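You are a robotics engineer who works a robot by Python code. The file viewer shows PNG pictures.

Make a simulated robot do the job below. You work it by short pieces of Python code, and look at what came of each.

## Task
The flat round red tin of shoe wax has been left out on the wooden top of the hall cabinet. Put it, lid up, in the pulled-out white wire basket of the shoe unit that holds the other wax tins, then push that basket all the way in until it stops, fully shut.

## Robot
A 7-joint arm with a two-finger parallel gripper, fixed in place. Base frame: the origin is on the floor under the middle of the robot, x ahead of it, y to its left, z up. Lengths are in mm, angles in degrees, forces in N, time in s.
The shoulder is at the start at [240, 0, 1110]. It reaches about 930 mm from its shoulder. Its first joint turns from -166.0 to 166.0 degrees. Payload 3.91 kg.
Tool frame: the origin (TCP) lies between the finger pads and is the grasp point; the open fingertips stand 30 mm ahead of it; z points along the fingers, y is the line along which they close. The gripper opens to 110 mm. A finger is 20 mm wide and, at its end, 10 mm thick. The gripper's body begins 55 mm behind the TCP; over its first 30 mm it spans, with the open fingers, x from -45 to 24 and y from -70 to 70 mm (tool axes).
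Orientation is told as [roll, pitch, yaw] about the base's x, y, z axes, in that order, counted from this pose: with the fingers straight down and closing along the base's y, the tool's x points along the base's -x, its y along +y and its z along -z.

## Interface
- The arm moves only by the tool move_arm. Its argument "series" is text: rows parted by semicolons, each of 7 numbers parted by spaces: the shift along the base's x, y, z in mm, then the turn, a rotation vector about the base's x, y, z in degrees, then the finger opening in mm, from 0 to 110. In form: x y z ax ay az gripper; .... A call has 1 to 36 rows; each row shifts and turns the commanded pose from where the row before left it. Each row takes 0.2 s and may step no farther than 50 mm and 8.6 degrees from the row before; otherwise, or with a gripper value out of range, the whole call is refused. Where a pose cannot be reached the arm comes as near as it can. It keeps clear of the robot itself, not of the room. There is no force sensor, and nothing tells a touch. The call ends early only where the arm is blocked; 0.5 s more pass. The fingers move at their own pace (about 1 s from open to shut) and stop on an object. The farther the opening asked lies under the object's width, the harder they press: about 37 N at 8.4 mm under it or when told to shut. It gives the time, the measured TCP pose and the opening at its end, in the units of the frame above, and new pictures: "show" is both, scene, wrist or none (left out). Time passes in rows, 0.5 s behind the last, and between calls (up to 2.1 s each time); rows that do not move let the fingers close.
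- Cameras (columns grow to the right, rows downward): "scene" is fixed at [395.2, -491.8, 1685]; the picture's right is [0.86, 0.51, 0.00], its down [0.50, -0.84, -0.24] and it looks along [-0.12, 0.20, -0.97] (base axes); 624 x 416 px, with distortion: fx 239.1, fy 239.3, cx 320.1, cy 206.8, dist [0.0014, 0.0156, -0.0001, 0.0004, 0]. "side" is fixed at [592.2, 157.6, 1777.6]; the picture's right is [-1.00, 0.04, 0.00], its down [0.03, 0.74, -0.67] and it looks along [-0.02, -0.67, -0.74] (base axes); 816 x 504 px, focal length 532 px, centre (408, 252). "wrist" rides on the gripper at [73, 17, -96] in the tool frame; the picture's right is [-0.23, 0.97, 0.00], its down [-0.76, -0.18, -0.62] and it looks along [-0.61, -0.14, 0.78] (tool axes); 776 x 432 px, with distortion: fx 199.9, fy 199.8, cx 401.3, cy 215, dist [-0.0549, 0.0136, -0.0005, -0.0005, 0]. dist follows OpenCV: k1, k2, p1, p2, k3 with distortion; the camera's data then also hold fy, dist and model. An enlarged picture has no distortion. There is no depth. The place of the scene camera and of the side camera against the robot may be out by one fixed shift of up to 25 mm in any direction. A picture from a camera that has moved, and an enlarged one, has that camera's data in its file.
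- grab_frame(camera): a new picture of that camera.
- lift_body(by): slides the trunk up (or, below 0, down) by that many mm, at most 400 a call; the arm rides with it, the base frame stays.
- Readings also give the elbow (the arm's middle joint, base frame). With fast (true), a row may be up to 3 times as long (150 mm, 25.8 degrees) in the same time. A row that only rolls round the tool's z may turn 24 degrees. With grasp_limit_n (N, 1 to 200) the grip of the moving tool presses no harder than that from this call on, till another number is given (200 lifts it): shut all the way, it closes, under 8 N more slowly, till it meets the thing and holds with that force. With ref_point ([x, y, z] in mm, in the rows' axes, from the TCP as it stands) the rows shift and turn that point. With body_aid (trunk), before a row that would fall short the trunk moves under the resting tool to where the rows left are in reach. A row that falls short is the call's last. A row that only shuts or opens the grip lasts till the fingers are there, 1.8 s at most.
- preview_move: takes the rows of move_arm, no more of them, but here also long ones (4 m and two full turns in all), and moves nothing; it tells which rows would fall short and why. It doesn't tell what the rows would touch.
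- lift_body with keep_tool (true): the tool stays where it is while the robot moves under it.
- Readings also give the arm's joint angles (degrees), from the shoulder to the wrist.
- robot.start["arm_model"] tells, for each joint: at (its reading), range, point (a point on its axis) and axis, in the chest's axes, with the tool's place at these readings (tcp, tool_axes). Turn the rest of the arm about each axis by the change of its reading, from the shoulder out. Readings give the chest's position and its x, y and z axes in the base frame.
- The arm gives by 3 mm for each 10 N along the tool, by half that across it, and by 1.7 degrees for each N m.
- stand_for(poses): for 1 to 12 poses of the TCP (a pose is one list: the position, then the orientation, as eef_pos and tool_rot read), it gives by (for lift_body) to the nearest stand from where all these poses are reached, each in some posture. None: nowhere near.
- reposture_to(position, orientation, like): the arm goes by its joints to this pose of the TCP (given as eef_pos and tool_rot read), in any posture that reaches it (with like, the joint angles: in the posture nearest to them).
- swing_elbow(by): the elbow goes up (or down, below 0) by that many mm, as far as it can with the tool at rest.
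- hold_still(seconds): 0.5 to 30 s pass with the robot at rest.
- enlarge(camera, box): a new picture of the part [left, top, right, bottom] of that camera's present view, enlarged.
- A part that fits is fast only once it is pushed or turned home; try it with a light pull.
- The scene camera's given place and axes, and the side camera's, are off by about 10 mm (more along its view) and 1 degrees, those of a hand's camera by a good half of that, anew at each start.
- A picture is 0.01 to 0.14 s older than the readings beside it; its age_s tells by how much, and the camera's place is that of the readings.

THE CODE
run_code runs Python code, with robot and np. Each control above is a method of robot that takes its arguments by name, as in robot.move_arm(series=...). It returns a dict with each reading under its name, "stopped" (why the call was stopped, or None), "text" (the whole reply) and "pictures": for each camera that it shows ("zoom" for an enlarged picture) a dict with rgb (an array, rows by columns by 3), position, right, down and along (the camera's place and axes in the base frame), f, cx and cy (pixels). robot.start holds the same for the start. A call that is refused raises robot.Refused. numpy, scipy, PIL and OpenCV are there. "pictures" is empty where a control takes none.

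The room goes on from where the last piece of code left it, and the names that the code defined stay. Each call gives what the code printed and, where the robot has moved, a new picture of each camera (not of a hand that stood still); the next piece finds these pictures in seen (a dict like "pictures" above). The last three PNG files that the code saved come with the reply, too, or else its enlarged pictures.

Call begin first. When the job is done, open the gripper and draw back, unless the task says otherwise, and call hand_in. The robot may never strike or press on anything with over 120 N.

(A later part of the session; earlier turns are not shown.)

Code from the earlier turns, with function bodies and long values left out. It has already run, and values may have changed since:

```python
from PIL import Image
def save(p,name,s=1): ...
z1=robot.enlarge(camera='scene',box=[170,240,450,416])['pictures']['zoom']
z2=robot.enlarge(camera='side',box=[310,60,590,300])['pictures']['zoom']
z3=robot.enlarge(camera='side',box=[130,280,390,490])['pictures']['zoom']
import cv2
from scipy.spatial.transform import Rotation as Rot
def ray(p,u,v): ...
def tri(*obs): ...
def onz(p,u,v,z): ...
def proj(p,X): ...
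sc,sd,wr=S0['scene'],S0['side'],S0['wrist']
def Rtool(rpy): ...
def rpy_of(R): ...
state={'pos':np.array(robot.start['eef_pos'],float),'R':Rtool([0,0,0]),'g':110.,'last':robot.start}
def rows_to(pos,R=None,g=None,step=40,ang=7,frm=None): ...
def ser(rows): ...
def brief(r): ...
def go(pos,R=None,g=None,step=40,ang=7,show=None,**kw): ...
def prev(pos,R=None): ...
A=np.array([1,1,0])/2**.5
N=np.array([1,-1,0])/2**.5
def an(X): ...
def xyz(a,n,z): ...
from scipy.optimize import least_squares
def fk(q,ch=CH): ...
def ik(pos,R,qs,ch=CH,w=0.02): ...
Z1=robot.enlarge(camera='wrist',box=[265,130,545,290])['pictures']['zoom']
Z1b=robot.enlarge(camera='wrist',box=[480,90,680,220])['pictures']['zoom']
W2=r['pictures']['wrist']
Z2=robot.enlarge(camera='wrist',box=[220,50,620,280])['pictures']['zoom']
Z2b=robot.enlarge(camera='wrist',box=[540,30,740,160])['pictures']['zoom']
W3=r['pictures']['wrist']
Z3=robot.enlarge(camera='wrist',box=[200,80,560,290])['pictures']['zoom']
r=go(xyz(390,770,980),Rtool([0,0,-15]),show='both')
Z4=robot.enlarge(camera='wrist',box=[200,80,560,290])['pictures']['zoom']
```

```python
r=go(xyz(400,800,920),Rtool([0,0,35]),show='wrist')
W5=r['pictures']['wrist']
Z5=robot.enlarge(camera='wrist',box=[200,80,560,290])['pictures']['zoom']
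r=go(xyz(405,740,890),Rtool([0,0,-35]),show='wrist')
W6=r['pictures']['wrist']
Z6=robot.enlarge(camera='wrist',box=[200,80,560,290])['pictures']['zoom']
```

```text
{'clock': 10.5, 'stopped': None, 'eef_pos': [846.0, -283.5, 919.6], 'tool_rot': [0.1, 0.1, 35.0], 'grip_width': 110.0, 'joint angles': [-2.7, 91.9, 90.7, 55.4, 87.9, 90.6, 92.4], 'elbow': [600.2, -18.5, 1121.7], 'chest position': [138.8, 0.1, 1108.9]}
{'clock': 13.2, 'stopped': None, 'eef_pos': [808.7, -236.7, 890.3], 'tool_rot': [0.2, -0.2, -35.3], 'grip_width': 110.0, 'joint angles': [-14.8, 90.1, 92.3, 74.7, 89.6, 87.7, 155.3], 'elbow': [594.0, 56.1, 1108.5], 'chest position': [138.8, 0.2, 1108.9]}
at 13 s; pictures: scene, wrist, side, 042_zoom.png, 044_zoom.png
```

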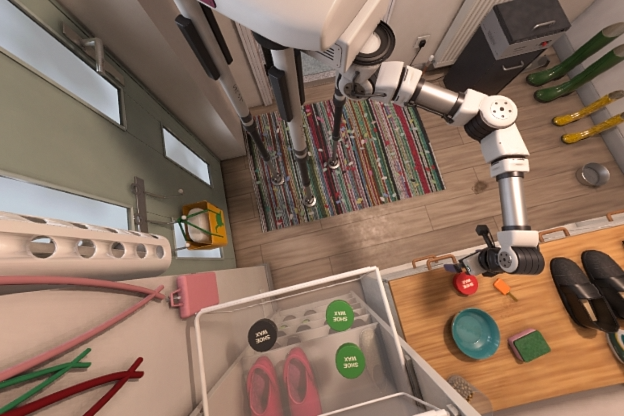

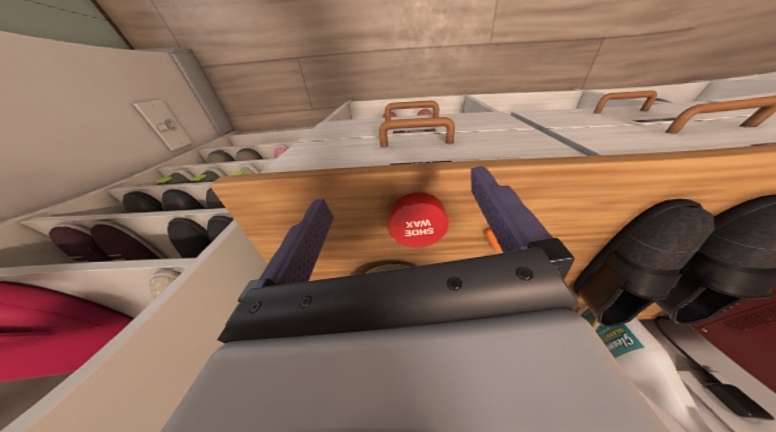

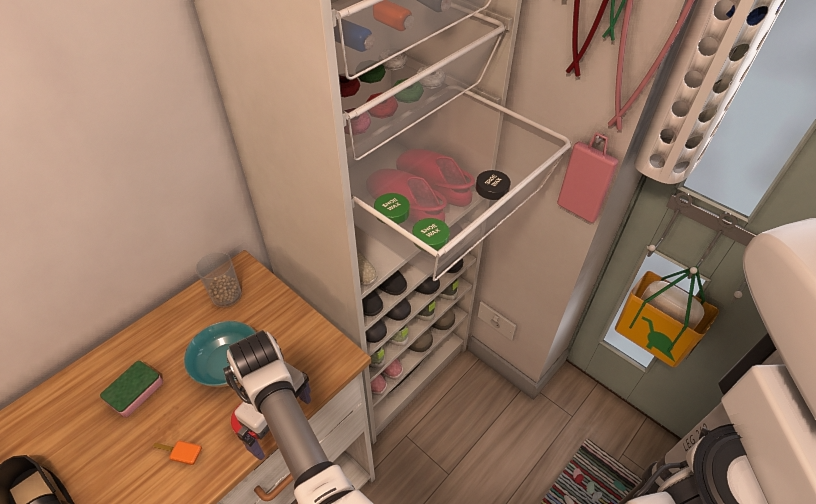

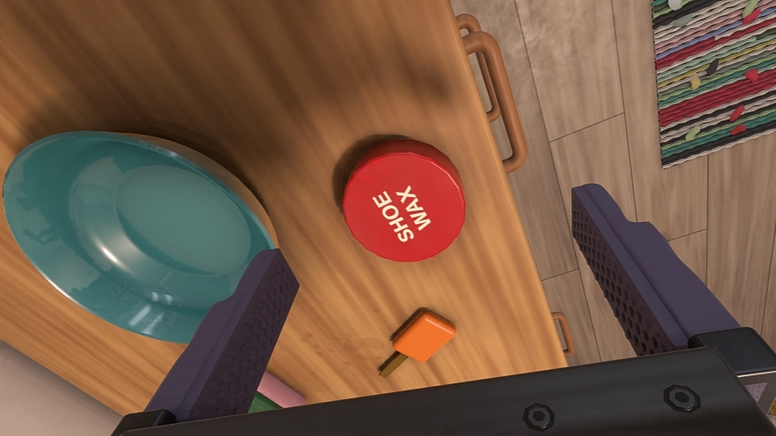

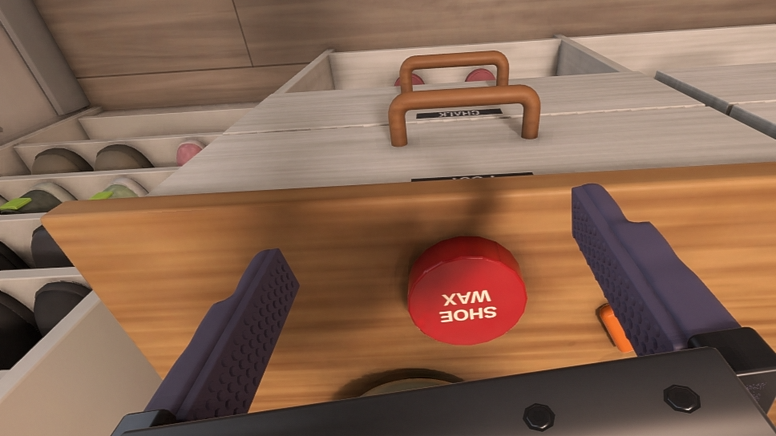

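```python
def txt(p,u,v,r):
    im=np.asarray(p['rgb']).astype(float)
    yy,xx=np.mgrid[:im.shape[0],:im.shape[1]]
    m=((xx-u)**2+(yy-v)**2<r*r)
    mn=im.min(2); lo=np.percentile(mn[m],30); hi=np.percentile(mn[m],98)
    w=np.clip((mn-lo)/(hi-lo)-.35,0,1)*m
    return (w*xx).sum()/w.sum(),(w*yy).sum()/w.sum()
obs=[] # name, cam kind, pic, u, v
def T(name,kind,p,u,v,r):
    uu,vv=txt(p,u,v,r); obs.append((name,kind,p,uu,vv))
def Pk(name,kind,p,u,v): obs.append((name,kind,p,u,v))
T('red','side',z3,385,326,33);T('red','wrist',Z1b,450,188,32);T('red','wrist',Z2b,452,231,44);T('red','wrist',Z3,728,201,18)
T('red','wrist',Z4,452,210,30);T('red','wrist',Z5,402,214,40);T('red','wrist',Z6,468,306,34);T('red','scene',sc,466.5,284,8)
T('blk','scene',z1,205,235,23);T('blk','side',z2,499,252,19);T('blk','wrist',Z1,270,238,26);T('blk','wrist',Z2,256,253,26);T('blk','wrist',Z3,208,280,22)
T('g1','scene',z1,378,190,22);T('g1','side',z2,366,358,23);T('g1','wrist',Z1,509,194,28);T('g1','wrist',Z2,479,207,26);T('g1','wrist',Z3,406,273,21)
T('g2','scene',z1,402,292,22);T('g2','side',z2,285,302,22);T('g2','wrist',Z1,516,287,23);T('g2','wrist',Z3,412,343,19)
Pk('cab','scene',z1,488,112);Pk('cab','side',z3,674,186);Pk('cab','wrist',Z1b,133,165);Pk('cab','wrist',Z2,601,85);Pk('cab','wrist',Z3,558,156);Pk('cab','wrist',Z6,42,218)
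Pk('rimR','scene',z1,460,84);Pk('rimR','side',z2,384,409);Pk('rimR','wrist',Z1b,222,262);Pk('rimR','wrist',Z2b,368,98);Pk('rimR','wrist',Z3,541,232)
Pk('rimL','scene',z1,66,182);Pk('rimL','side',z2,657,177);Pk('rimL','wrist',Z1,42,236);Pk('rimL','wrist',W2,214,161);Pk('rimL','wrist',W3,166,204)
Pk('key','side',z3,151,397);Pk('key','wrist',Z1b,577,246);Pk('key','wrist',Z2b,587,320);Pk('key','wrist',Z4,562,321);Pk('key','wrist',Z5,382,374)
def corr(p,kind,c):
    B=np.stack([p['right'],p['down'],p['along']],1)
    U,_,Vt=np.linalg.svd(B);B=U@Vt
    B2=B@Rot.from_rotvec(c[3:6],degrees=True).as_matrix()
    q=dict(p);q['position']=np.array(p['position'])+B@c[:3];q['right'],q['down'],q['along']=B2.T
    return q
kinds=['wrist','scene','side']
def BA():
    global CAL,PTS
    names=sorted({o[0] for o in obs})
    X0=np.array([tri(*[(o[2],o[3],o[4]) for o in obs if o[0]==n])[0] for n in names])
    sig=np.array([[4,4,4,.6,.6,.6],[15,15,20,1,1,1],[15,15,20,1,1,1]])
    def f(x):
        C=x[:18].reshape(3,6);X=x[18:].reshape(-1,3);res=[]
        for n,k,p,u,v in obs:
            q=corr(p,k,C[kinds.index(k)]);o,d=ray(q,u,v);e=X[names.index(n)]-o;L=np.linalg.norm(e)
            res+=list((e-d*(e@d))/(0.7+L*0.002))
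        return np.r_[res,(C/sig).ravel()]
    s=least_squares(f,np.r_[np.zeros(18),X0.ravel()],loss='soft_l1')
    CAL=dict(zip(kinds,s.x[:18].reshape(3,6)));PTS=dict(zip(names,s.x[18:].reshape(-1,3)))
    cov=np.linalg.inv(s.jac.T@s.jac);sd_=np.sqrt(np.diag(cov))[18:].reshape(-1,3)
    print({k:v.round(2).tolist() for k,v in CAL.items()})
    for i,n in enumerate(names): print(n,PTS[n],an(PTS[n]),sd_[i],[round(float(np.linalg.norm(s.fun[3*j:3*j+3])),1) for j,o in enumerate(obs) if o[0]==n])
BA()
def C(p,k='wrist'): return corr(p,k,CAL[k])
```

```text
{'wrist': [0.46, -6.98, -7.2, -0.36, 0.42, -0.12], 'scene': [11.22, -1.76, 12.67, -1.41, 0.11, -0.62], 'side': [-11.34, 3.76, 2.05, -0.71, 0.23, 0.05]}
blk [ 378.6 -726.4  994.8] [-246.   781.3  994.8] [ 2.3  3.9 10.6] [0.4, 0.1, 1.0, 0.3, 1.0]
cab [ 657.  -418.7  776.2] [168.5 760.6 776.2] [2.2 1.8 9.6] [0.3, 0.3, 2.3, 1.1, 2.8, 0.7]
g1 [ 526.8 -579.9  994.1] [-37.5 782.5 994.1] [2.5 2.1 9.9] [0.2, 0.2, 0.8, 0.6, 0.4]
g2 [ 604.5 -659.6  993.7] [-39.  893.9 993.7] [ 3.1  3.  10.2] [0.4, 0.1, 0.6, 0.5]
key [1063.6 -244.9  784.6] [578.9 925.2 784.6] [ 4.3  2.1 10.5] [0.3, 0.5, 0.5, 0.4, 0.5]
red [ 885.1 -285.2  802.4] [424.2 827.5 802.4] [1.5 1.6 9.8] [0.2, 0.4, 0.7, 0.6, 0.5, 0.2, 0.9, 0.2]
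rimL [ 233.8 -722.4 1092.3] [-345.5  676.1 1092.3] [ 2.6  4.1 10.1] [0.4, 0.1, 0.7, 1.2, 0.3]
rimR [ 528.3 -430.6 1092.1] [  69.1  678.  1092.1] [2.3 1.7 9.4] [0.6, 0.6, 0.8, 0.5, 0.3]
at 13 s; pictures: none, as the robot has not moved
```

```python
def RA(axis,deg): return Rot.from_rotvec(np.array(axis)*deg,degrees=True).as_matrix()
tin=PTS['red']
views=[]
for (ax,deg,yaw) in [(N,35,-10),(N,-35,-10),(A,35,-10)]:
    R=RA(ax,deg)@Rtool([0,0,yaw])
    P=tin-R[:,2]*130
    print(P,an(P),rpy_of(R),an(P-R[:,2]*205)); prev(P,R)
```

```text
[ 832.4 -337.9  908.8] [349.6 827.5 908.8] [ 29.8 -19.2 -15.2] [ 232.   827.5 1076.8]
every row is in reach
[ 937.8 -232.5  908.8] [498.7 827.5 908.8] [-29.8  19.2 -15.2] [ 616.3  827.5 1076.8]
would fall short: row 4, 5, 6 (row 4: joint 7 at its end (1 is at the shoulder); short by 15.0 mm and 4.0 degrees; no clear posture reaches the last pose from here; with body_aid the robot looks for a place from which the rows are in reach)
[ 937.8 -337.9  908.8] [424.2 902.1 908.8] [21.9 28.  -4.5] [ 424.2 1019.7 1076.8]
would fall short: row 3, 4, 5, 6 (row 3: joint 7 at its end (1 is at the shoulder); short by 17.0 mm and 4.0 degrees; no clear posture reaches the last pose from here; with body_aid the robot looks for a place from which the rows are in reach)
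at 13 s; pictures: scene, wrist, side
```

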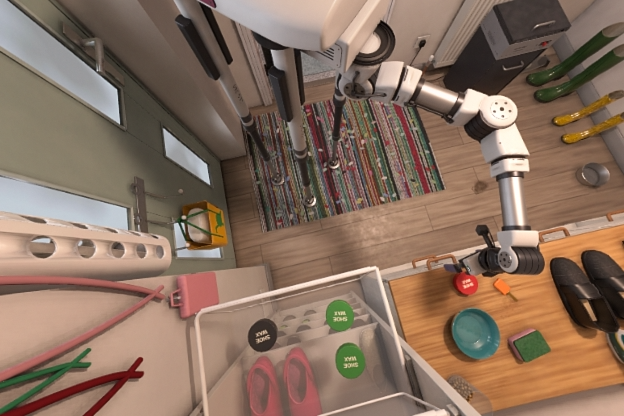

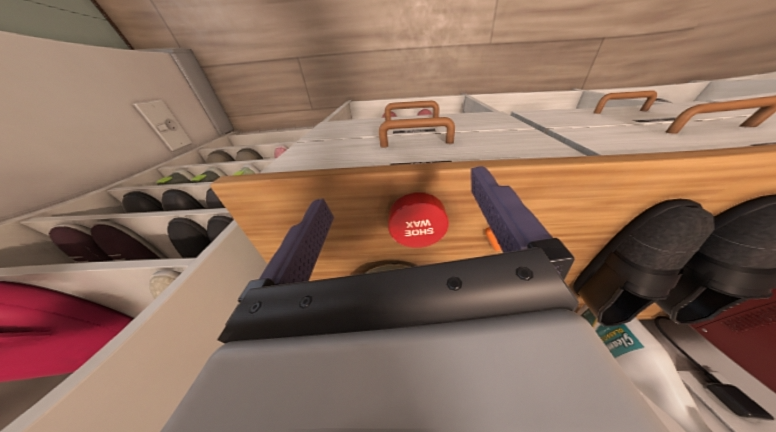

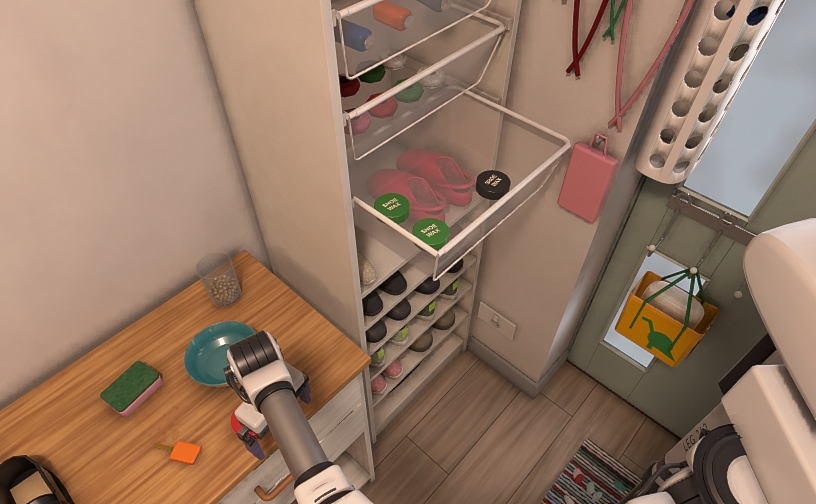

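```python
R=RA(A,-40)@Rtool([0,0,-25]); P=tin-R[:,2]*140; print(an(P),an(P-R[:,2]*205)); prev(P,R)
r=go(P,R,show='wrist')
Z7=robot.enlarge(camera='wrist',box=[200,80,560,290])['pictures']['zoom']
R=RA(N,28)@Rtool([0,0,-10]); P=tin-R[:,2]*140; print(an(P),an(P-R[:,2]*205)); prev(P,R)
r=go(P,R,show='wrist')
Z8=robot.enlarge(camera='wrist',box=[200,80,560,290])['pictures']['zoom']
```

```text
[424.2 737.5 909.6] [ 424.2  605.8 1066.6]
every row is in reach
{'clock': 14.9, 'stopped': None, 'eef_pos': [821.2, -222.0, 910.5], 'tool_rot': [-15.8, -37.0, -19.6], 'grip_width': 110.0, 'joint angles': [-36.6, 81.3, 88.6, 102.5, 114.1, 56.2, 134.9], 'elbow': [543.7, 181.8, 1051.4], 'chest position': [139.6, -0.6, 1106.3]}
[358.5 827.5 926. ] [ 262.2  827.5 1107. ]
every row is in reach
{'clock': 16.8, 'stopped': None, 'eef_pos': [838.2, -329.8, 928.0], 'tool_rot': [23.4, -15.7, -13.4], 'grip_width': 110.0, 'joint angles': [8.0, 94.7, 98.2, 58.4, 107.7, 95.5, 124.6], 'elbow': [589.8, -85.8, 1131.5], 'chest position': [139.5, -0.4, 1106.4]}
at 17 s; pictures: scene, wrist, side, 052_zoom.png, 055_zoom.png
```

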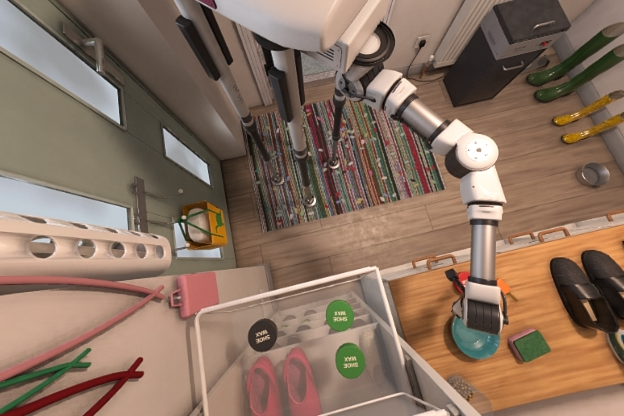

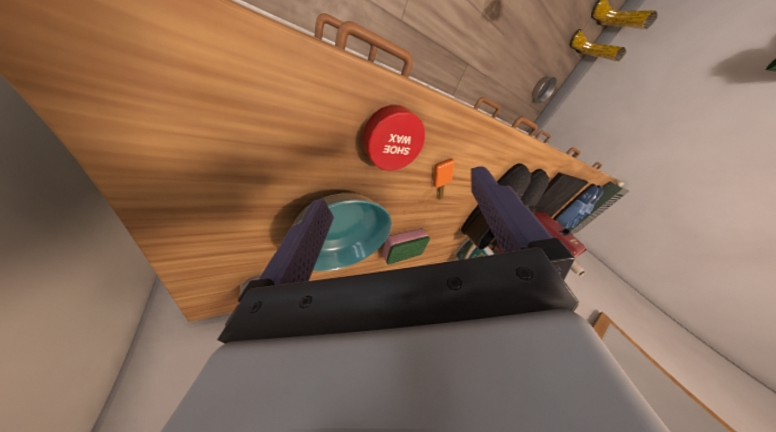

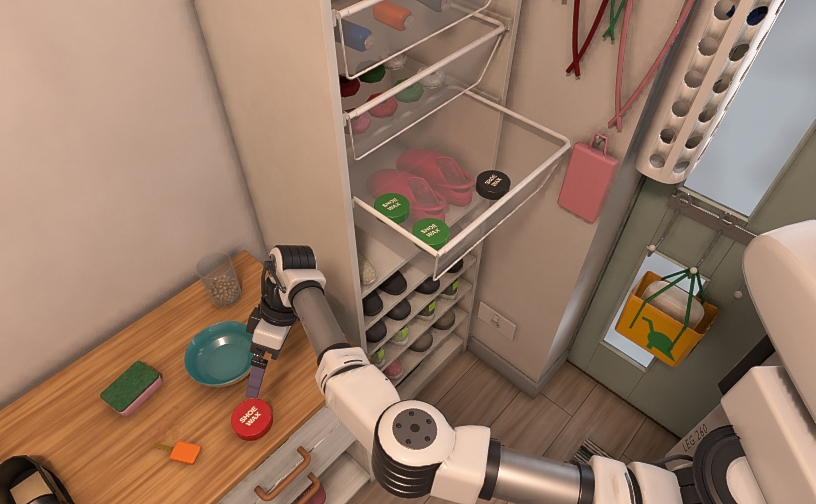

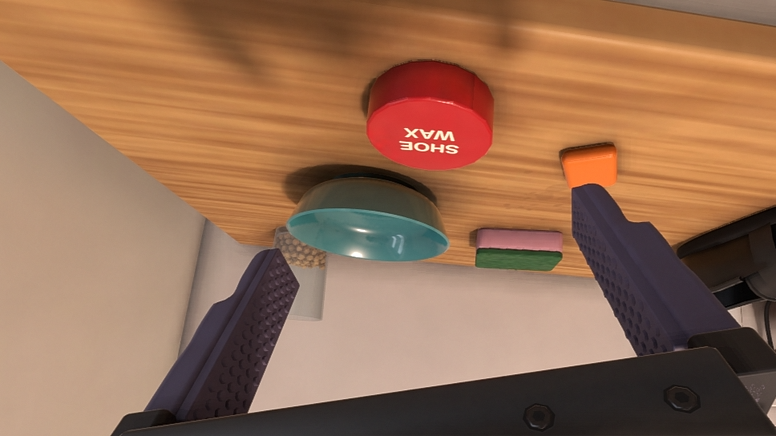

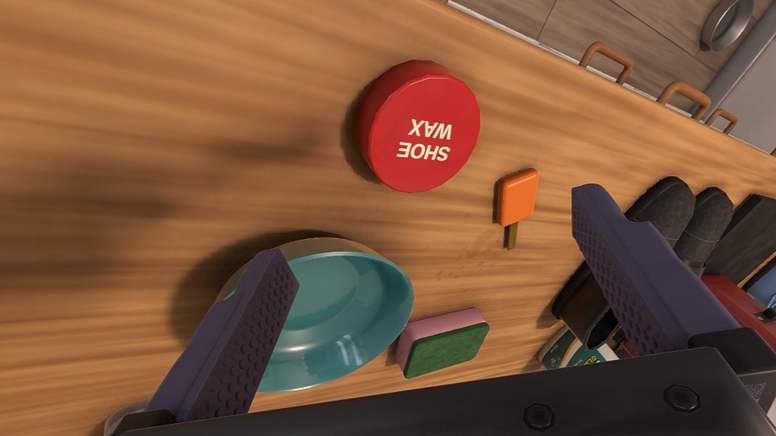

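```python
T('red','wrist',Z7,430,141,34);T('red','wrist',Z8,426,141,38);Pk('key','wrist',Z8,509,249)
BA()
def redmask(p):
    im=np.asarray(p['rgb']).astype(float)
    m=((im[...,0]>2.2*im[...,1])&(im[...,0]>70)&(im[...,2]>0.75*im[...,1])).astype(np.uint8)
    return m
def outline(p,X):
    m=redmask(p);m=cv2.morphologyEx(m,cv2.MORPH_OPEN,np.ones((3,3)))
    cs,_=cv2.findContours(m,cv2.RETR_EXTERNAL,cv2.CHAIN_APPROX_NONE)
    u=proj(C(p),X)[0]
    c=max(cs,key=lambda c:cv2.pointPolygonTest(c,(float(u[0]),float(u[1])),True))
    return c[:,0].astype(float)
th=np.linspace(0,2*np.pi,90,endpoint=False);DIRS=np.stack([np.cos(th),np.sin(th)],1)[::3]
def cyl(x):
    ring=np.stack([x[0]+x[3]*np.cos(th),x[1]+x[3]*np.sin(th),0*th],1)
    return np.r_[ring+[0,0,x[2]],ring+[0,0,x[2]-x[4]]]
Vs=[Z4,Z5,Z6,Z7,Z8]
OL=[(outline(p,PTS['red'])@DIRS.T).max(0)+.5 for p in Vs]
def f(x): return np.concatenate([(proj(C(p),cyl(x))@DIRS.T).max(0)-o for p,o in zip(Vs,OL)])
s=least_squares(f,np.r_[PTS['red'],37,25],loss='soft_l1');print(s.x,np.std(s.fun));CY=s.x
# fingertip check
r=state['last'];Rn=Rtool(r['tool_rot']);pn=np.array(r['eef_pos'])
for y in (-55,55):
    for x in (10,-10):
        X=pn+Rn@np.array([x,y,30]);print(x,y,proj(Z8,X),proj(C(Z8),X))
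```

```text
{'wrist': [1.37, -7.24, -5.44, -0.25, 0.47, -0.15], 'scene': [12.34, -0.53, 13.99, -1.35, 0.08, -0.71], 'side': [-11.88, 4.65, 4.42, -0.75, 0.21, -0.02]}
blk [ 379.8 -726.4  992.3] [-245.1  782.3  992.3] [2.  3.8 5.5] [0.4, 0.1, 0.9, 0.3, 1.0]
cab [ 658.  -417.8  774.7] [169.8 760.7 774.7] [2.  1.8 3.3] [0.2, 0.4, 2.4, 1.0, 3.0, 1.1]
g1 [ 528.  -579.4  992.1] [-36.3 783.1 992.1] [2.3 2.  4.2] [0.2, 0.2, 0.8, 0.6, 0.5]
g2 [ 605.7 -659.   991.6] [-37.7 894.3 991.6] [2.9 2.9 4.6] [0.3, 0.1, 0.6, 0.6]
key [1064.  -243.8  782.2] [580.  924.7 782.2] [4.2 1.8 3.6] [0.2, 0.2, 0.8, 0.6, 0.7, 0.6]
red [ 883.8 -284.2  803. ] [424.  825.9 803. ] [1.4 1.4 2.3] [0.3, 0.6, 0.7, 0.5, 0.9, 0.4, 1.0, 0.1, 1.1, 1.2]
rimL [ 235.1 -722.6 1090.2] [-344.7  677.2 1090.2] [2.4 4.  4.6] [0.4, 0.2, 0.6, 1.1, 0.3]
rimR [ 529.4 -430.2 1090.4] [  70.2  678.5 1090.4] [2.2 1.6 3.5] [0.5, 0.7, 0.8, 0.5, 0.4]
[ 882.9 -283.9  803.4   36.5    9. ] 4.554395895322023
10 -55 [[286.9 234.6]] [[284.9 252.6]]
-10 -55 [[309.  275.6]] [[306.2 290.9]]
10 55 [[587.8 171.5]] [[574.4 195.2]]
-10 55 [[587.2 222.1]] [[574.4 241.9]]
at 17 s; pictures: none, as the robot has not moved
```

```python
def redmask(p):
    im=cv2.GaussianBlur(np.asarray(p['rgb']).astype(np.float32),(0,0),1)
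    return ((im[...,0]>2.3*im[...,1])&(im[...,0]>45)&(im[...,2]>0.6*im[...,1])).astype(np.uint8)
OL=[(outline(p,PTS['red'])@DIRS.T).max(0)+.5 for p in Vs]
s=least_squares(f,np.r_[PTS['red'],37,25],loss='soft_l1');print(s.x,np.std(s.fun));CY=s.x
tiles=[]
for p in Vs:
    im=np.asarray(p['rgb']).astype(np.uint8).copy();u=proj(C(p),PTS['red'])[0].astype(int)
    x0,y0=max(u[0]-100,0),max(u[1]-110,0)
    t=cv2.resize(im[y0:y0+200,x0:x0+200],None,fx=2,fy=2,interpolation=cv2.INTER_CUBIC)
    for q in proj(C(p),cyl(CY)): cv2.circle(t,(int((q[0]-x0)*2),int((q[1]-y0)*2)),1,(0,255,255),-1)
    for q in outline(p,PTS['red'])[::4]: cv2.circle(t,(int((q[0]-x0)*2),int((q[1]-y0)*2)),1,(0,0,255),-1)
    tiles.append(t)
tiles.append(tiles[0]*0)
Image.fromarray(np.vstack([np.hstack(tiles[:3]),np.hstack(tiles[3:])])).save('fit.png')
```

```text
[ 882.4 -284.   803.6   37.1   21.9] 1.61919664055728
at 17 s; pictures: fit.png
```

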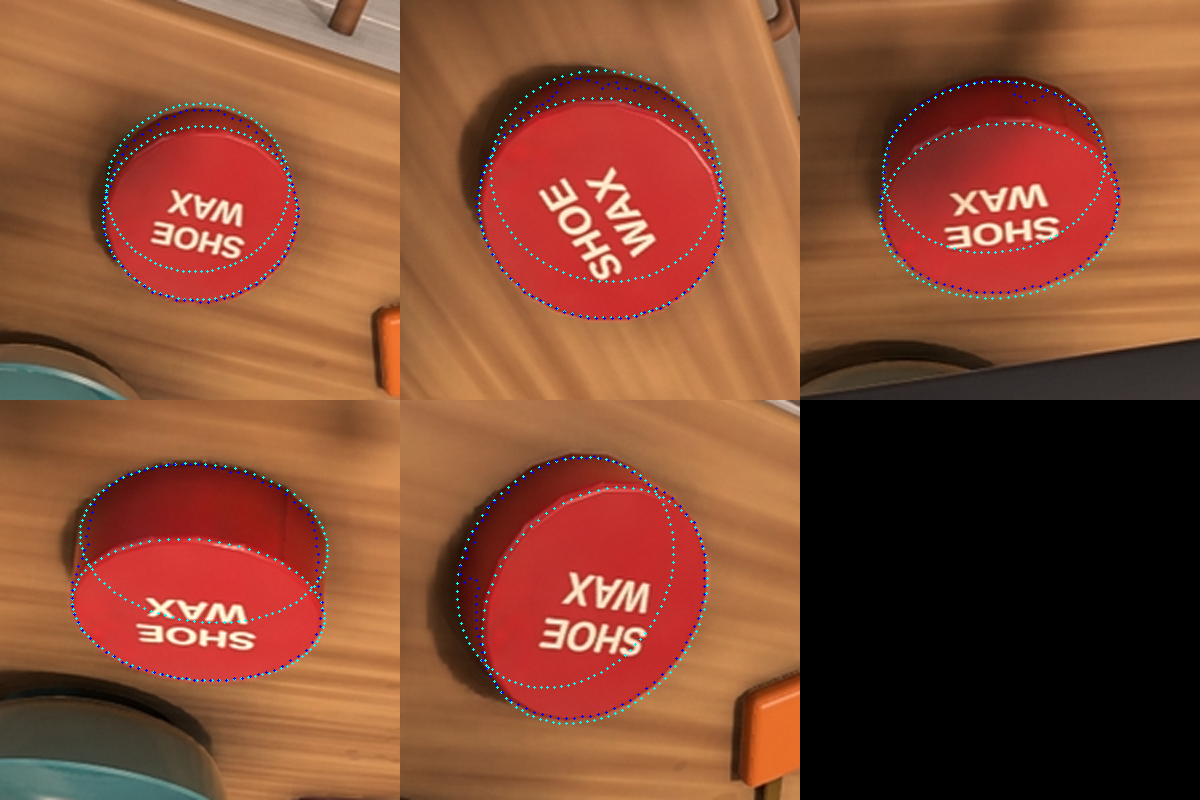

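```python
Rg=Rtool([0,0,-20])
r=go([882.5,-284,880],Rg,g=74)
r=robot.hold_still(seconds=0.5)
Z9=robot.enlarge(camera='wrist',box=[200,80,560,290])['pictures']['zoom']
def overlay(p,pts,name,k='wrist',col=(0,255,255)):
    im=np.asarray(p['rgb']).astype(np.uint8).copy()
    for q in proj(C(p,k),pts):
        if np.all(np.abs(q)<5000): cv2.circle(im,(int(round(q[0])),int(round(q[1]))),1,col,-1)
    Image.fromarray(im).save(name)
def tips(r,w=None):
    Rn=Rtool(r['tool_rot']);pn=np.array(r['eef_pos']);w=r['grip_width'] if w is None else w
    return np.array([pn+Rn@np.array([x,s*w/2,30]) for s in (-1,1) for x in np.linspace(-10,10,5)])
brief(r)
overlay(Z9,np.r_[tips(r),cyl(CY)],'o.png')
prev([882.5,-284,812],Rg)
```

```text
{'clock': 18.3, 'stopped': None, 'eef_pos': [882.4, -284.6, 879.5], 'tool_rot': [-0.1, 0.2, -20.4], 'grip_width': 74.0, 'joint angles': [5.2, 87.4, 87.9, 37.5, 93.1, 89.4, 157.7], 'elbow': [593.2, -69.4, 1091.6], 'chest position': [139.5, -0.6, 1106.3]}
{'clock': 18.8, 'stopped': None, 'eef_pos': [882.6, -284.3, 879.9], 'tool_rot': [0.0, 0.2, -20.3], 'grip_width': 74.0, 'joint angles': [5.1, 87.4, 88.0, 37.7, 93.2, 89.4, 157.5], 'elbow': [593.2, -69.4, 1091.6], 'chest position': [139.5, -0.5, 1106.3]}
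every row is in reach
at 19 s; pictures: scene, wrist, side, o.png
```

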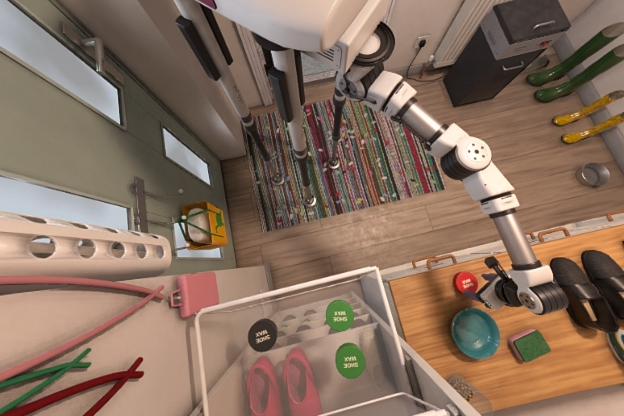

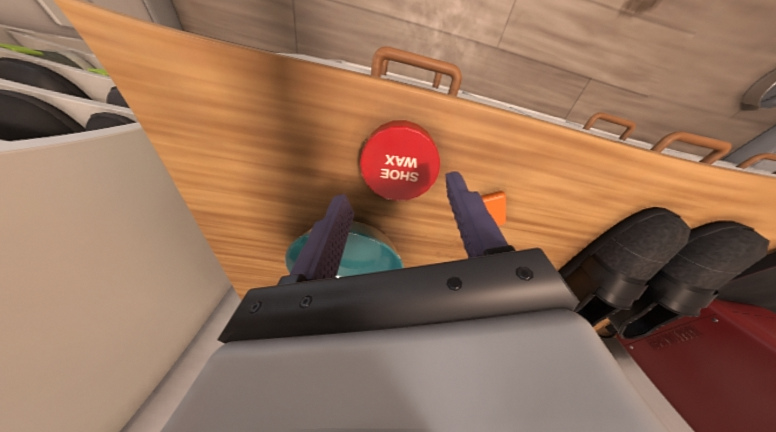

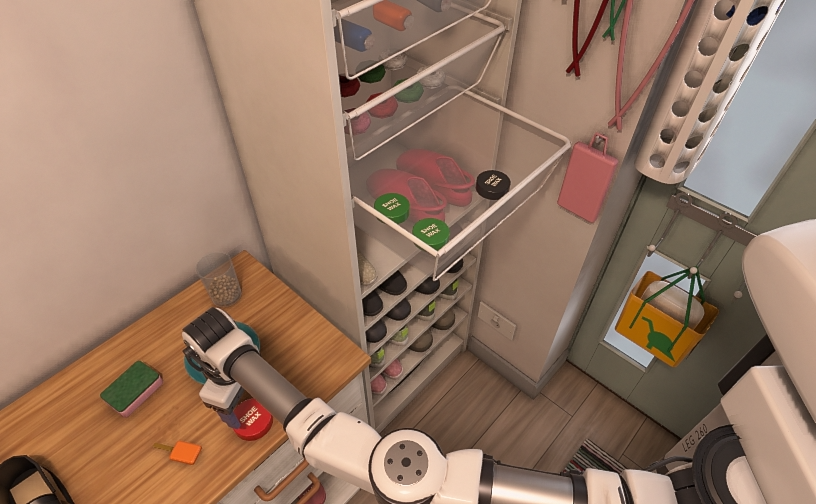

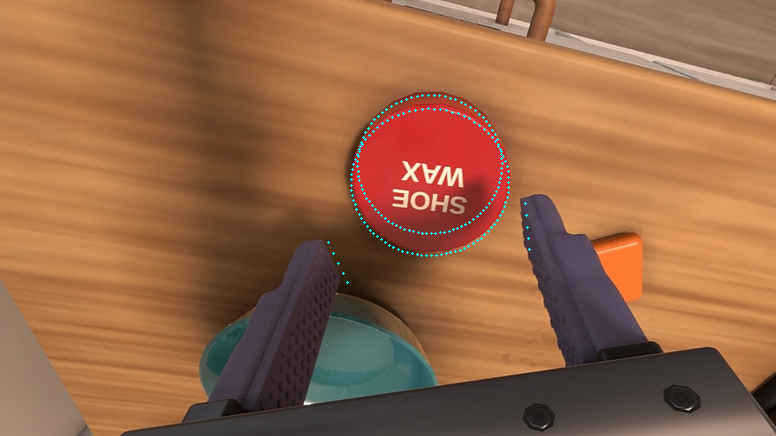

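```python
r=go([882,-284,880],Rg,g=104)
r=go([882,-284,835],Rg,step=15)
r=go([882,-284,815],Rg,step=7)
Z10=robot.enlarge(camera='wrist',box=[270,110,530,290])['pictures']['zoom']
overlay(Z10,np.r_[tips(r),cyl(CY)],'o.png')
zs=robot.enlarge(camera='scene',box=[420,245,540,325])['pictures']['zoom'];save(zs,'s.png')
zs=robot.enlarge(camera='side',box=[180,360,320,460])['pictures']['zoom'];save(zs,'s2.png')
```

```text
{'clock': 19.5, 'stopped': None, 'eef_pos': [883.1, -282.8, 879.5], 'tool_rot': [0.0, 0.2, -20.3], 'grip_width': 104.1, 'joint angles': [4.7, 87.4, 88.0, 38.2, 93.2, 89.4, 157.2], 'elbow': [593.7, -66.4, 1091.4], 'chest position': [139.5, -0.5, 1106.3]}
{'clock': 20.6, 'stopped': None, 'eef_pos': [880.4, -284.1, 835.5], 'tool_rot': [0.0, 0.2, -20.3], 'grip_width': 104.1, 'joint angles': [5.0, 84.1, 89.3, 37.7, 94.2, 86.0, 157.4], 'elbow': [594.4, -67.5, 1069.9], 'chest position': [139.4, -0.4, 1106.4]}
{'clock': 21.6, 'stopped': None, 'eef_pos': [882.4, -285.0, 815.1], 'tool_rot': [0.0, 0.2, -20.3], 'grip_width': 104.1, 'joint angles': [6.4, 82.5, 89.7, 34.8, 94.5, 84.2, 158.8], 'elbow': [590.6, -75.8, 1061.2], 'chest position': [139.6, -0.5, 1106.3]}
at 22 s; pictures: scene, wrist, side, o.png, s.png, s2.png
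```

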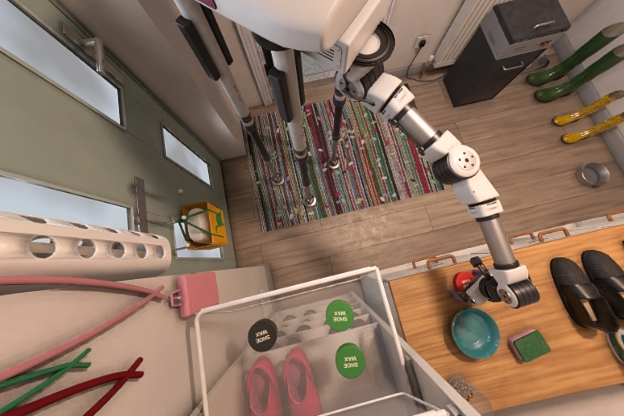

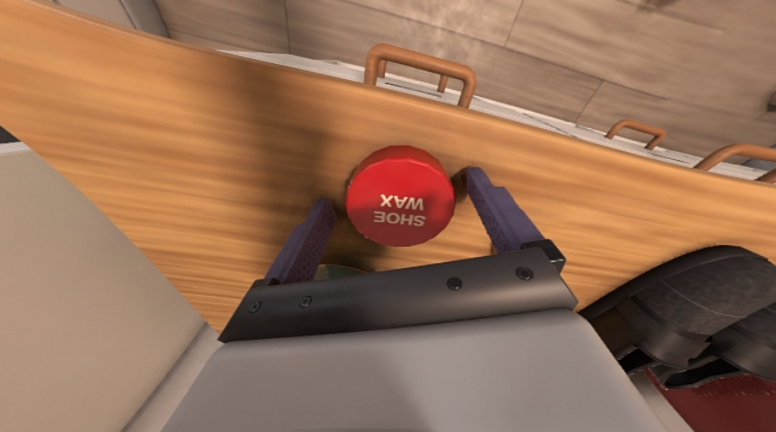

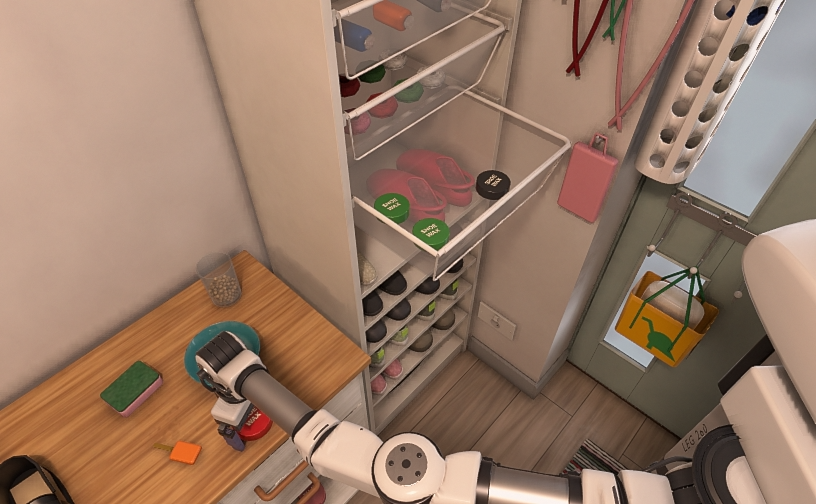

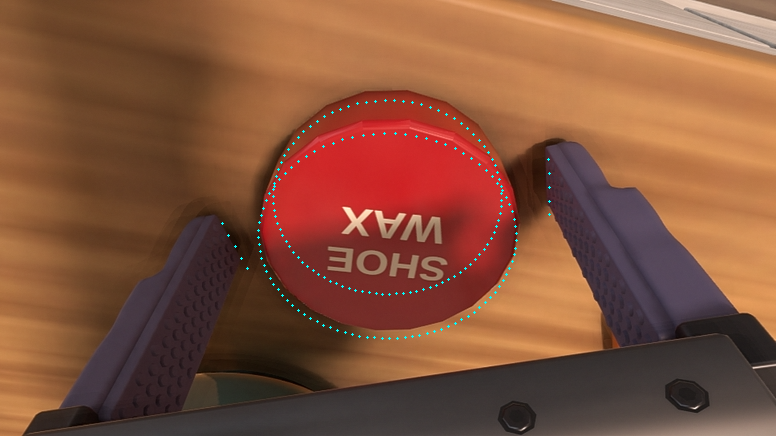

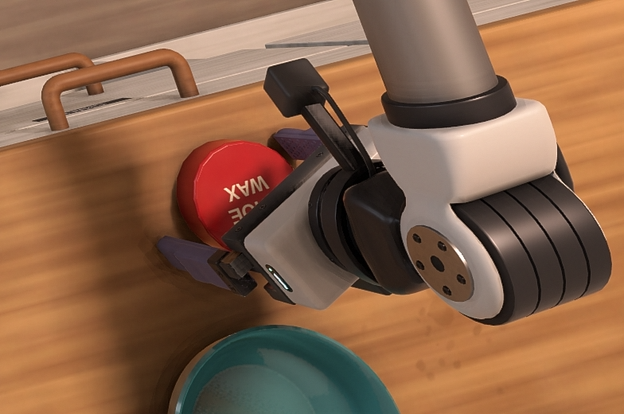

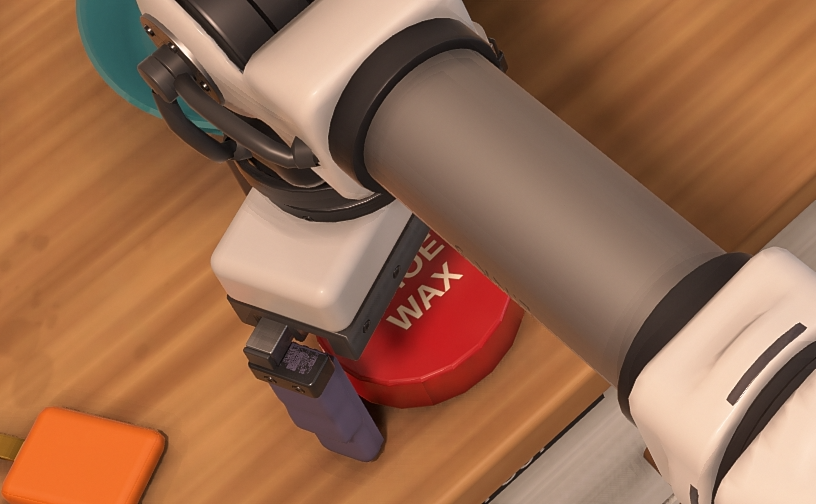

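```python
r=go([880.3,-283.3,814.5],Rg)
r=go(state['pos'],Rg,g=0,grasp_limit_n=25)
r=robot.hold_still(seconds=0.5);brief(r);GR=r
Z11=robot.enlarge(camera='wrist',box=[270,110,530,290])['pictures']['zoom']
r=go(state['pos']+[0,0,50],Rg,step=12)
Z12=robot.enlarge(camera='wrist',box=[270,110,530,290])['pictures']['zoom']
```

```text
{'clock': 22.1, 'stopped': None, 'eef_pos': [880.7, -284.2, 814.8], 'tool_rot': [0.0, 0.2, -20.3], 'grip_width': 104.1, 'joint angles': [5.9, 82.5, 89.8, 35.7, 94.6, 84.2, 158.4], 'elbow': [591.9, -71.6, 1062.2], 'chest position': [139.5, -0.5, 1106.3]}
{'clock': 23.9, 'stopped': None, 'eef_pos': [880.7, -284.0, 814.7], 'tool_rot': [0.0, 0.2, -20.3], 'grip_width': 74.8, 'joint angles': [5.8, 82.5, 89.8, 35.8, 94.6, 84.2, 158.3], 'elbow': [594.4, -73.0, 1060.8], 'chest position': [139.5, -0.5, 1106.3]}
{'clock': 24.4, 'stopped': None, 'eef_pos': [880.7, -284.0, 814.7], 'tool_rot': [0.0, 0.2, -20.3], 'grip_width': 74.8, 'joint angles': [5.8, 82.5, 89.8, 35.8, 94.6, 84.2, 158.3], 'elbow': [594.4, -73.0, 1060.8], 'chest position': [139.5, -0.5, 1106.3]}
{'clock': 25.8, 'stopped': None, 'eef_pos': [881.7, -282.5, 865.3], 'tool_rot': [0.0, 0.2, -20.3], 'grip_width': 74.8, 'joint angles': [4.1, 86.4, 88.8, 39.5, 93.3, 88.1, 156.6], 'elbow': [597.9, -63.3, 1083.1], 'chest position': [139.5, -0.5, 1106.3]}
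at 26 s; pictures: scene, wrist, side, 072_zoom.png, 074_zoom.png
```

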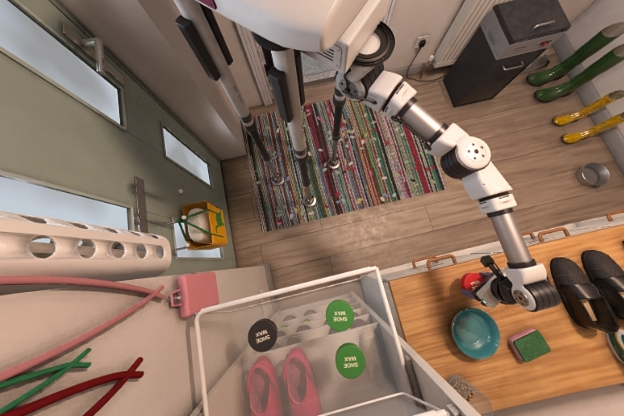

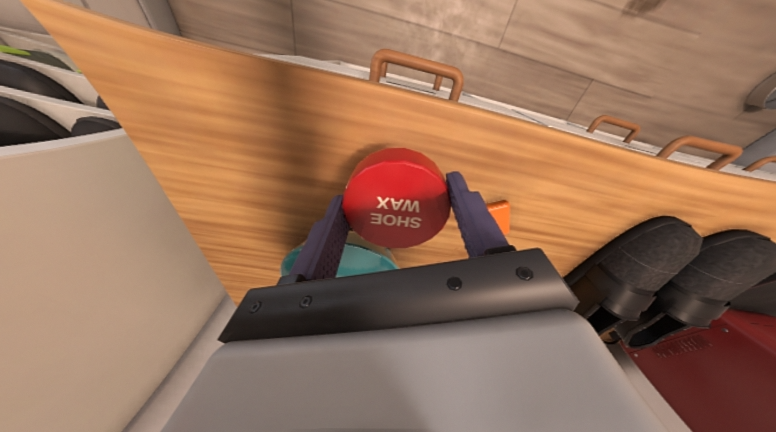

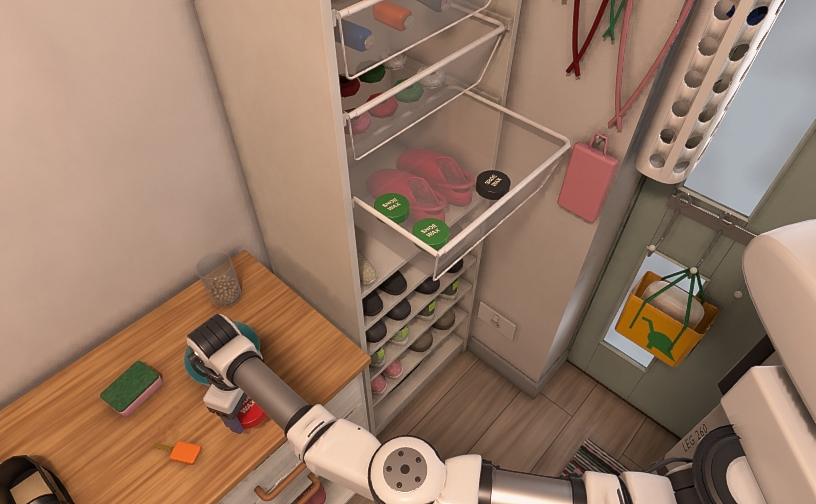

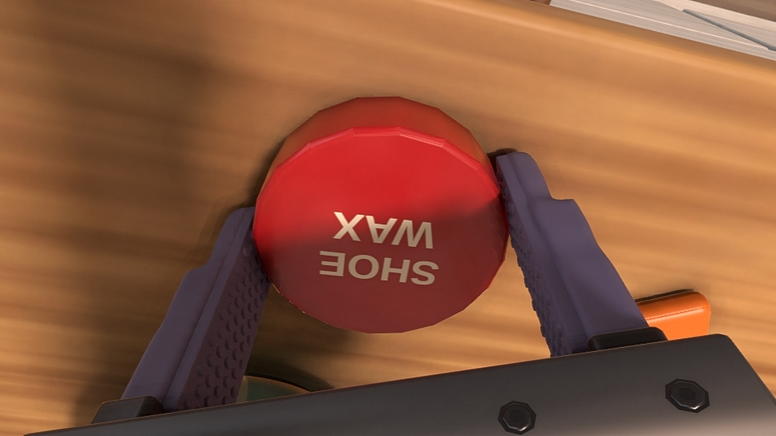

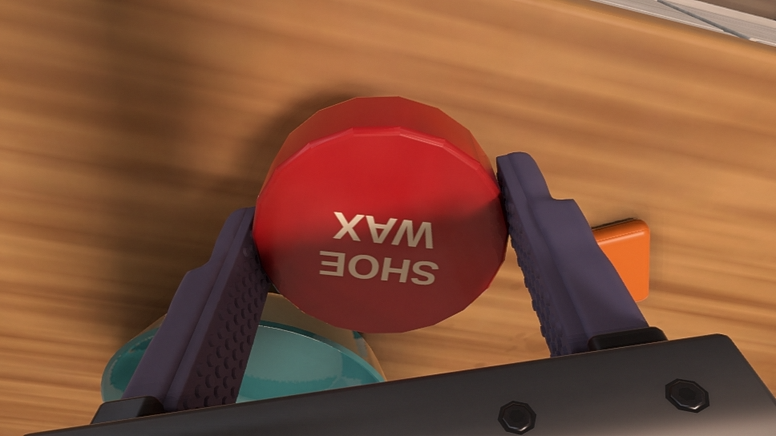

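```python
cz1,cz2=C(z1,'scene'),C(z2,'side')
print('upper low corner',[an(t) if i==0 else t for i,t in enumerate(tri((cz1,520,358),(cz2,212,209),(C(W2),572,281)))])
print('upper rim corner',[an(t) if i==0 else t for i,t in enumerate(tri((cz1,612,398),(cz2,197,118),(C(W2),750,408)))])
print('own low corner R',[an(t) if i==0 else t for i,t in enumerate(tri((cz2,378,461),(C(Z1),597,73),(C(Z3),481,190)))])
print('own low corner L',[an(t) if i==0 else t for i,t in enumerate(tri((cz2,600,270),(C(Z1),165,166),(C(Z3),108,207)))])
r=robot.lift_body(by=50);brief(r)
state['pos']=state['pos']+[0,0,50]
prev(xyz(330,680,1170),Rtool([0,0,0]))
r=go(xyz(330,680,1170),Rtool([0,0,0]),step=30)
print(robot.preview_move(series=ser(rows_to(xyz(-100,600,1170),Rtool([0,0,30]))+rows_to(xyz(-142,785,1160),Rtool([0,0,30]),frm=(xyz(-100,600,1170),Rtool([0,0,30])))+rows_to(xyz(-142,785,1000),frm=(xyz(-142,785,1160),Rtool([0,0,30])))))['text'])
```

```text
upper low corner [array([  43.3,  898.6, 1158.8]), [2.4, 1.5, 1.8]]
upper rim corner [array([  70.9,  873.8, 1274.1]), [0.7, 0.5, 0.9]]
own low corner R [array([ 39.7, 703.8, 971.4]), [1.0, 2.5, 3.1]]
own low corner L [array([-307.4,  697.1,  983.2]), [3.3, 2.8, 1.0]]
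{'clock': 27.2, 'stopped': None, 'eef_pos': [879.6, -281.9, 913.2], 'tool_rot': [0.0, 0.2, -20.3], 'grip_width': 74.8, 'joint angles': [4.0, 85.6, 87.4, 39.6, 94.9, 88.4, 156.6], 'elbow': [597.8, -63.3, 1133.0], 'chest position': [141.2, -0.2, 1159.3]}
every row is in reach
{'clock': 30.0, 'stopped': None, 'eef_pos': [716.3, -246.1, 1170.7], 'tool_rot': [0.4, 0.1, -0.1], 'grip_width': 74.8, 'joint angles': [-17.7, 108.2, 77.0, 85.0, 72.5, 104.3, 108.6], 'elbow': [573.1, 71.8, 1278.3], 'chest position': [141.5, 0.4, 1158.1]}
every row is in reach
at 30 s; pictures: scene, wrist, side
```

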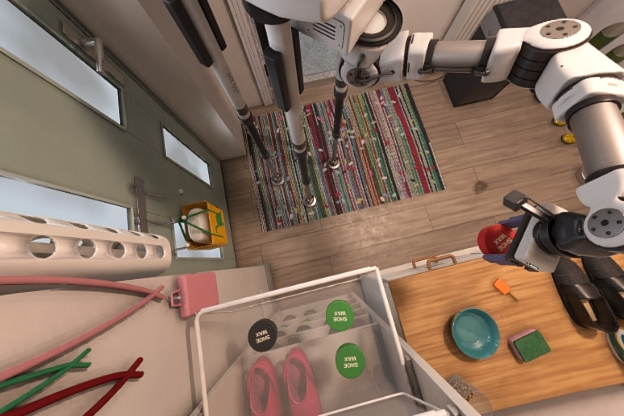

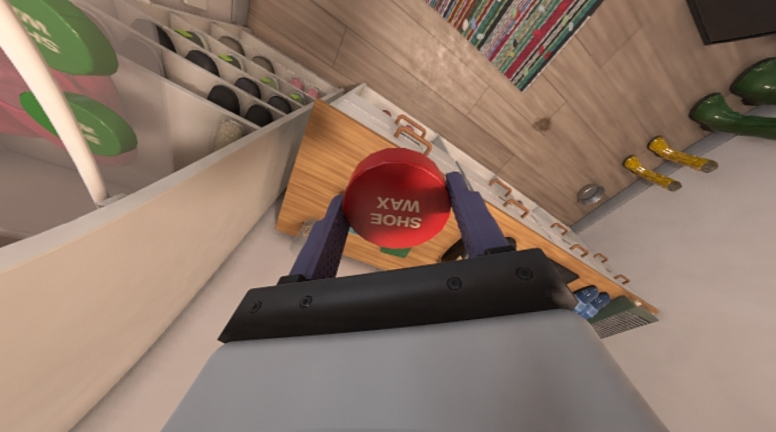

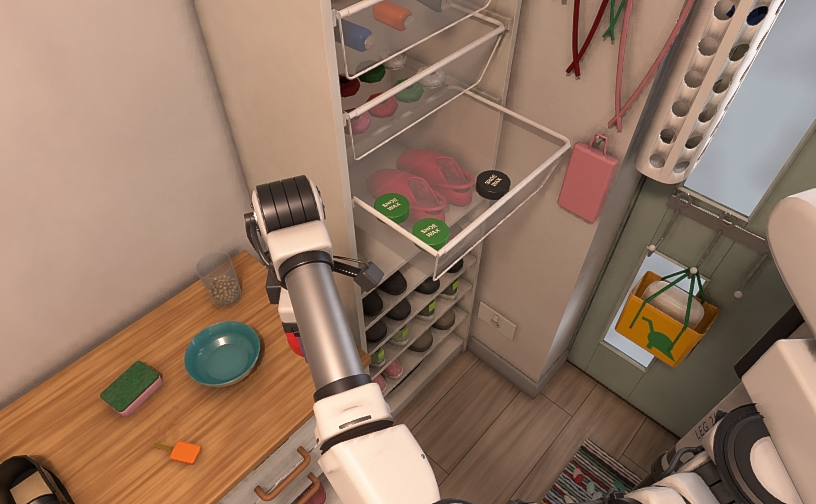

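```python
Rp=Rtool([0,0,30])
r=go(xyz(-120,620,1170),Rp,step=30)
r=go(xyz(-141,750,1160),Rp,step=20)
zs=robot.enlarge(camera='side',box=[380,0,620,240])['pictures']['zoom']
```

```text
{'clock': 33.6, 'stopped': None, 'eef_pos': [354.3, -520.8, 1167.2], 'tool_rot': [0.0, -0.1, 30.1], 'grip_width': 74.8, 'joint angles': [30.8, 114.4, 83.7, 85.9, 66.0, 97.6, 30.2], 'elbow': [502.5, -198.6, 1312.5], 'chest position': [141.3, 0.4, 1159.5]}
{'clock': 35.3, 'stopped': None, 'eef_pos': [431.2, -628.4, 1160.7], 'tool_rot': [0.1, -0.1, 30.1], 'grip_width': 74.8, 'joint angles': [48.4, 109.9, 92.0, 47.0, 73.9, 102.1, 53.2], 'elbow': [440.0, -277.7, 1280.6], 'chest position': [141.1, 0.2, 1159.5]}
at 35 s; pictures: scene, wrist, side, 083_zoom.png
```

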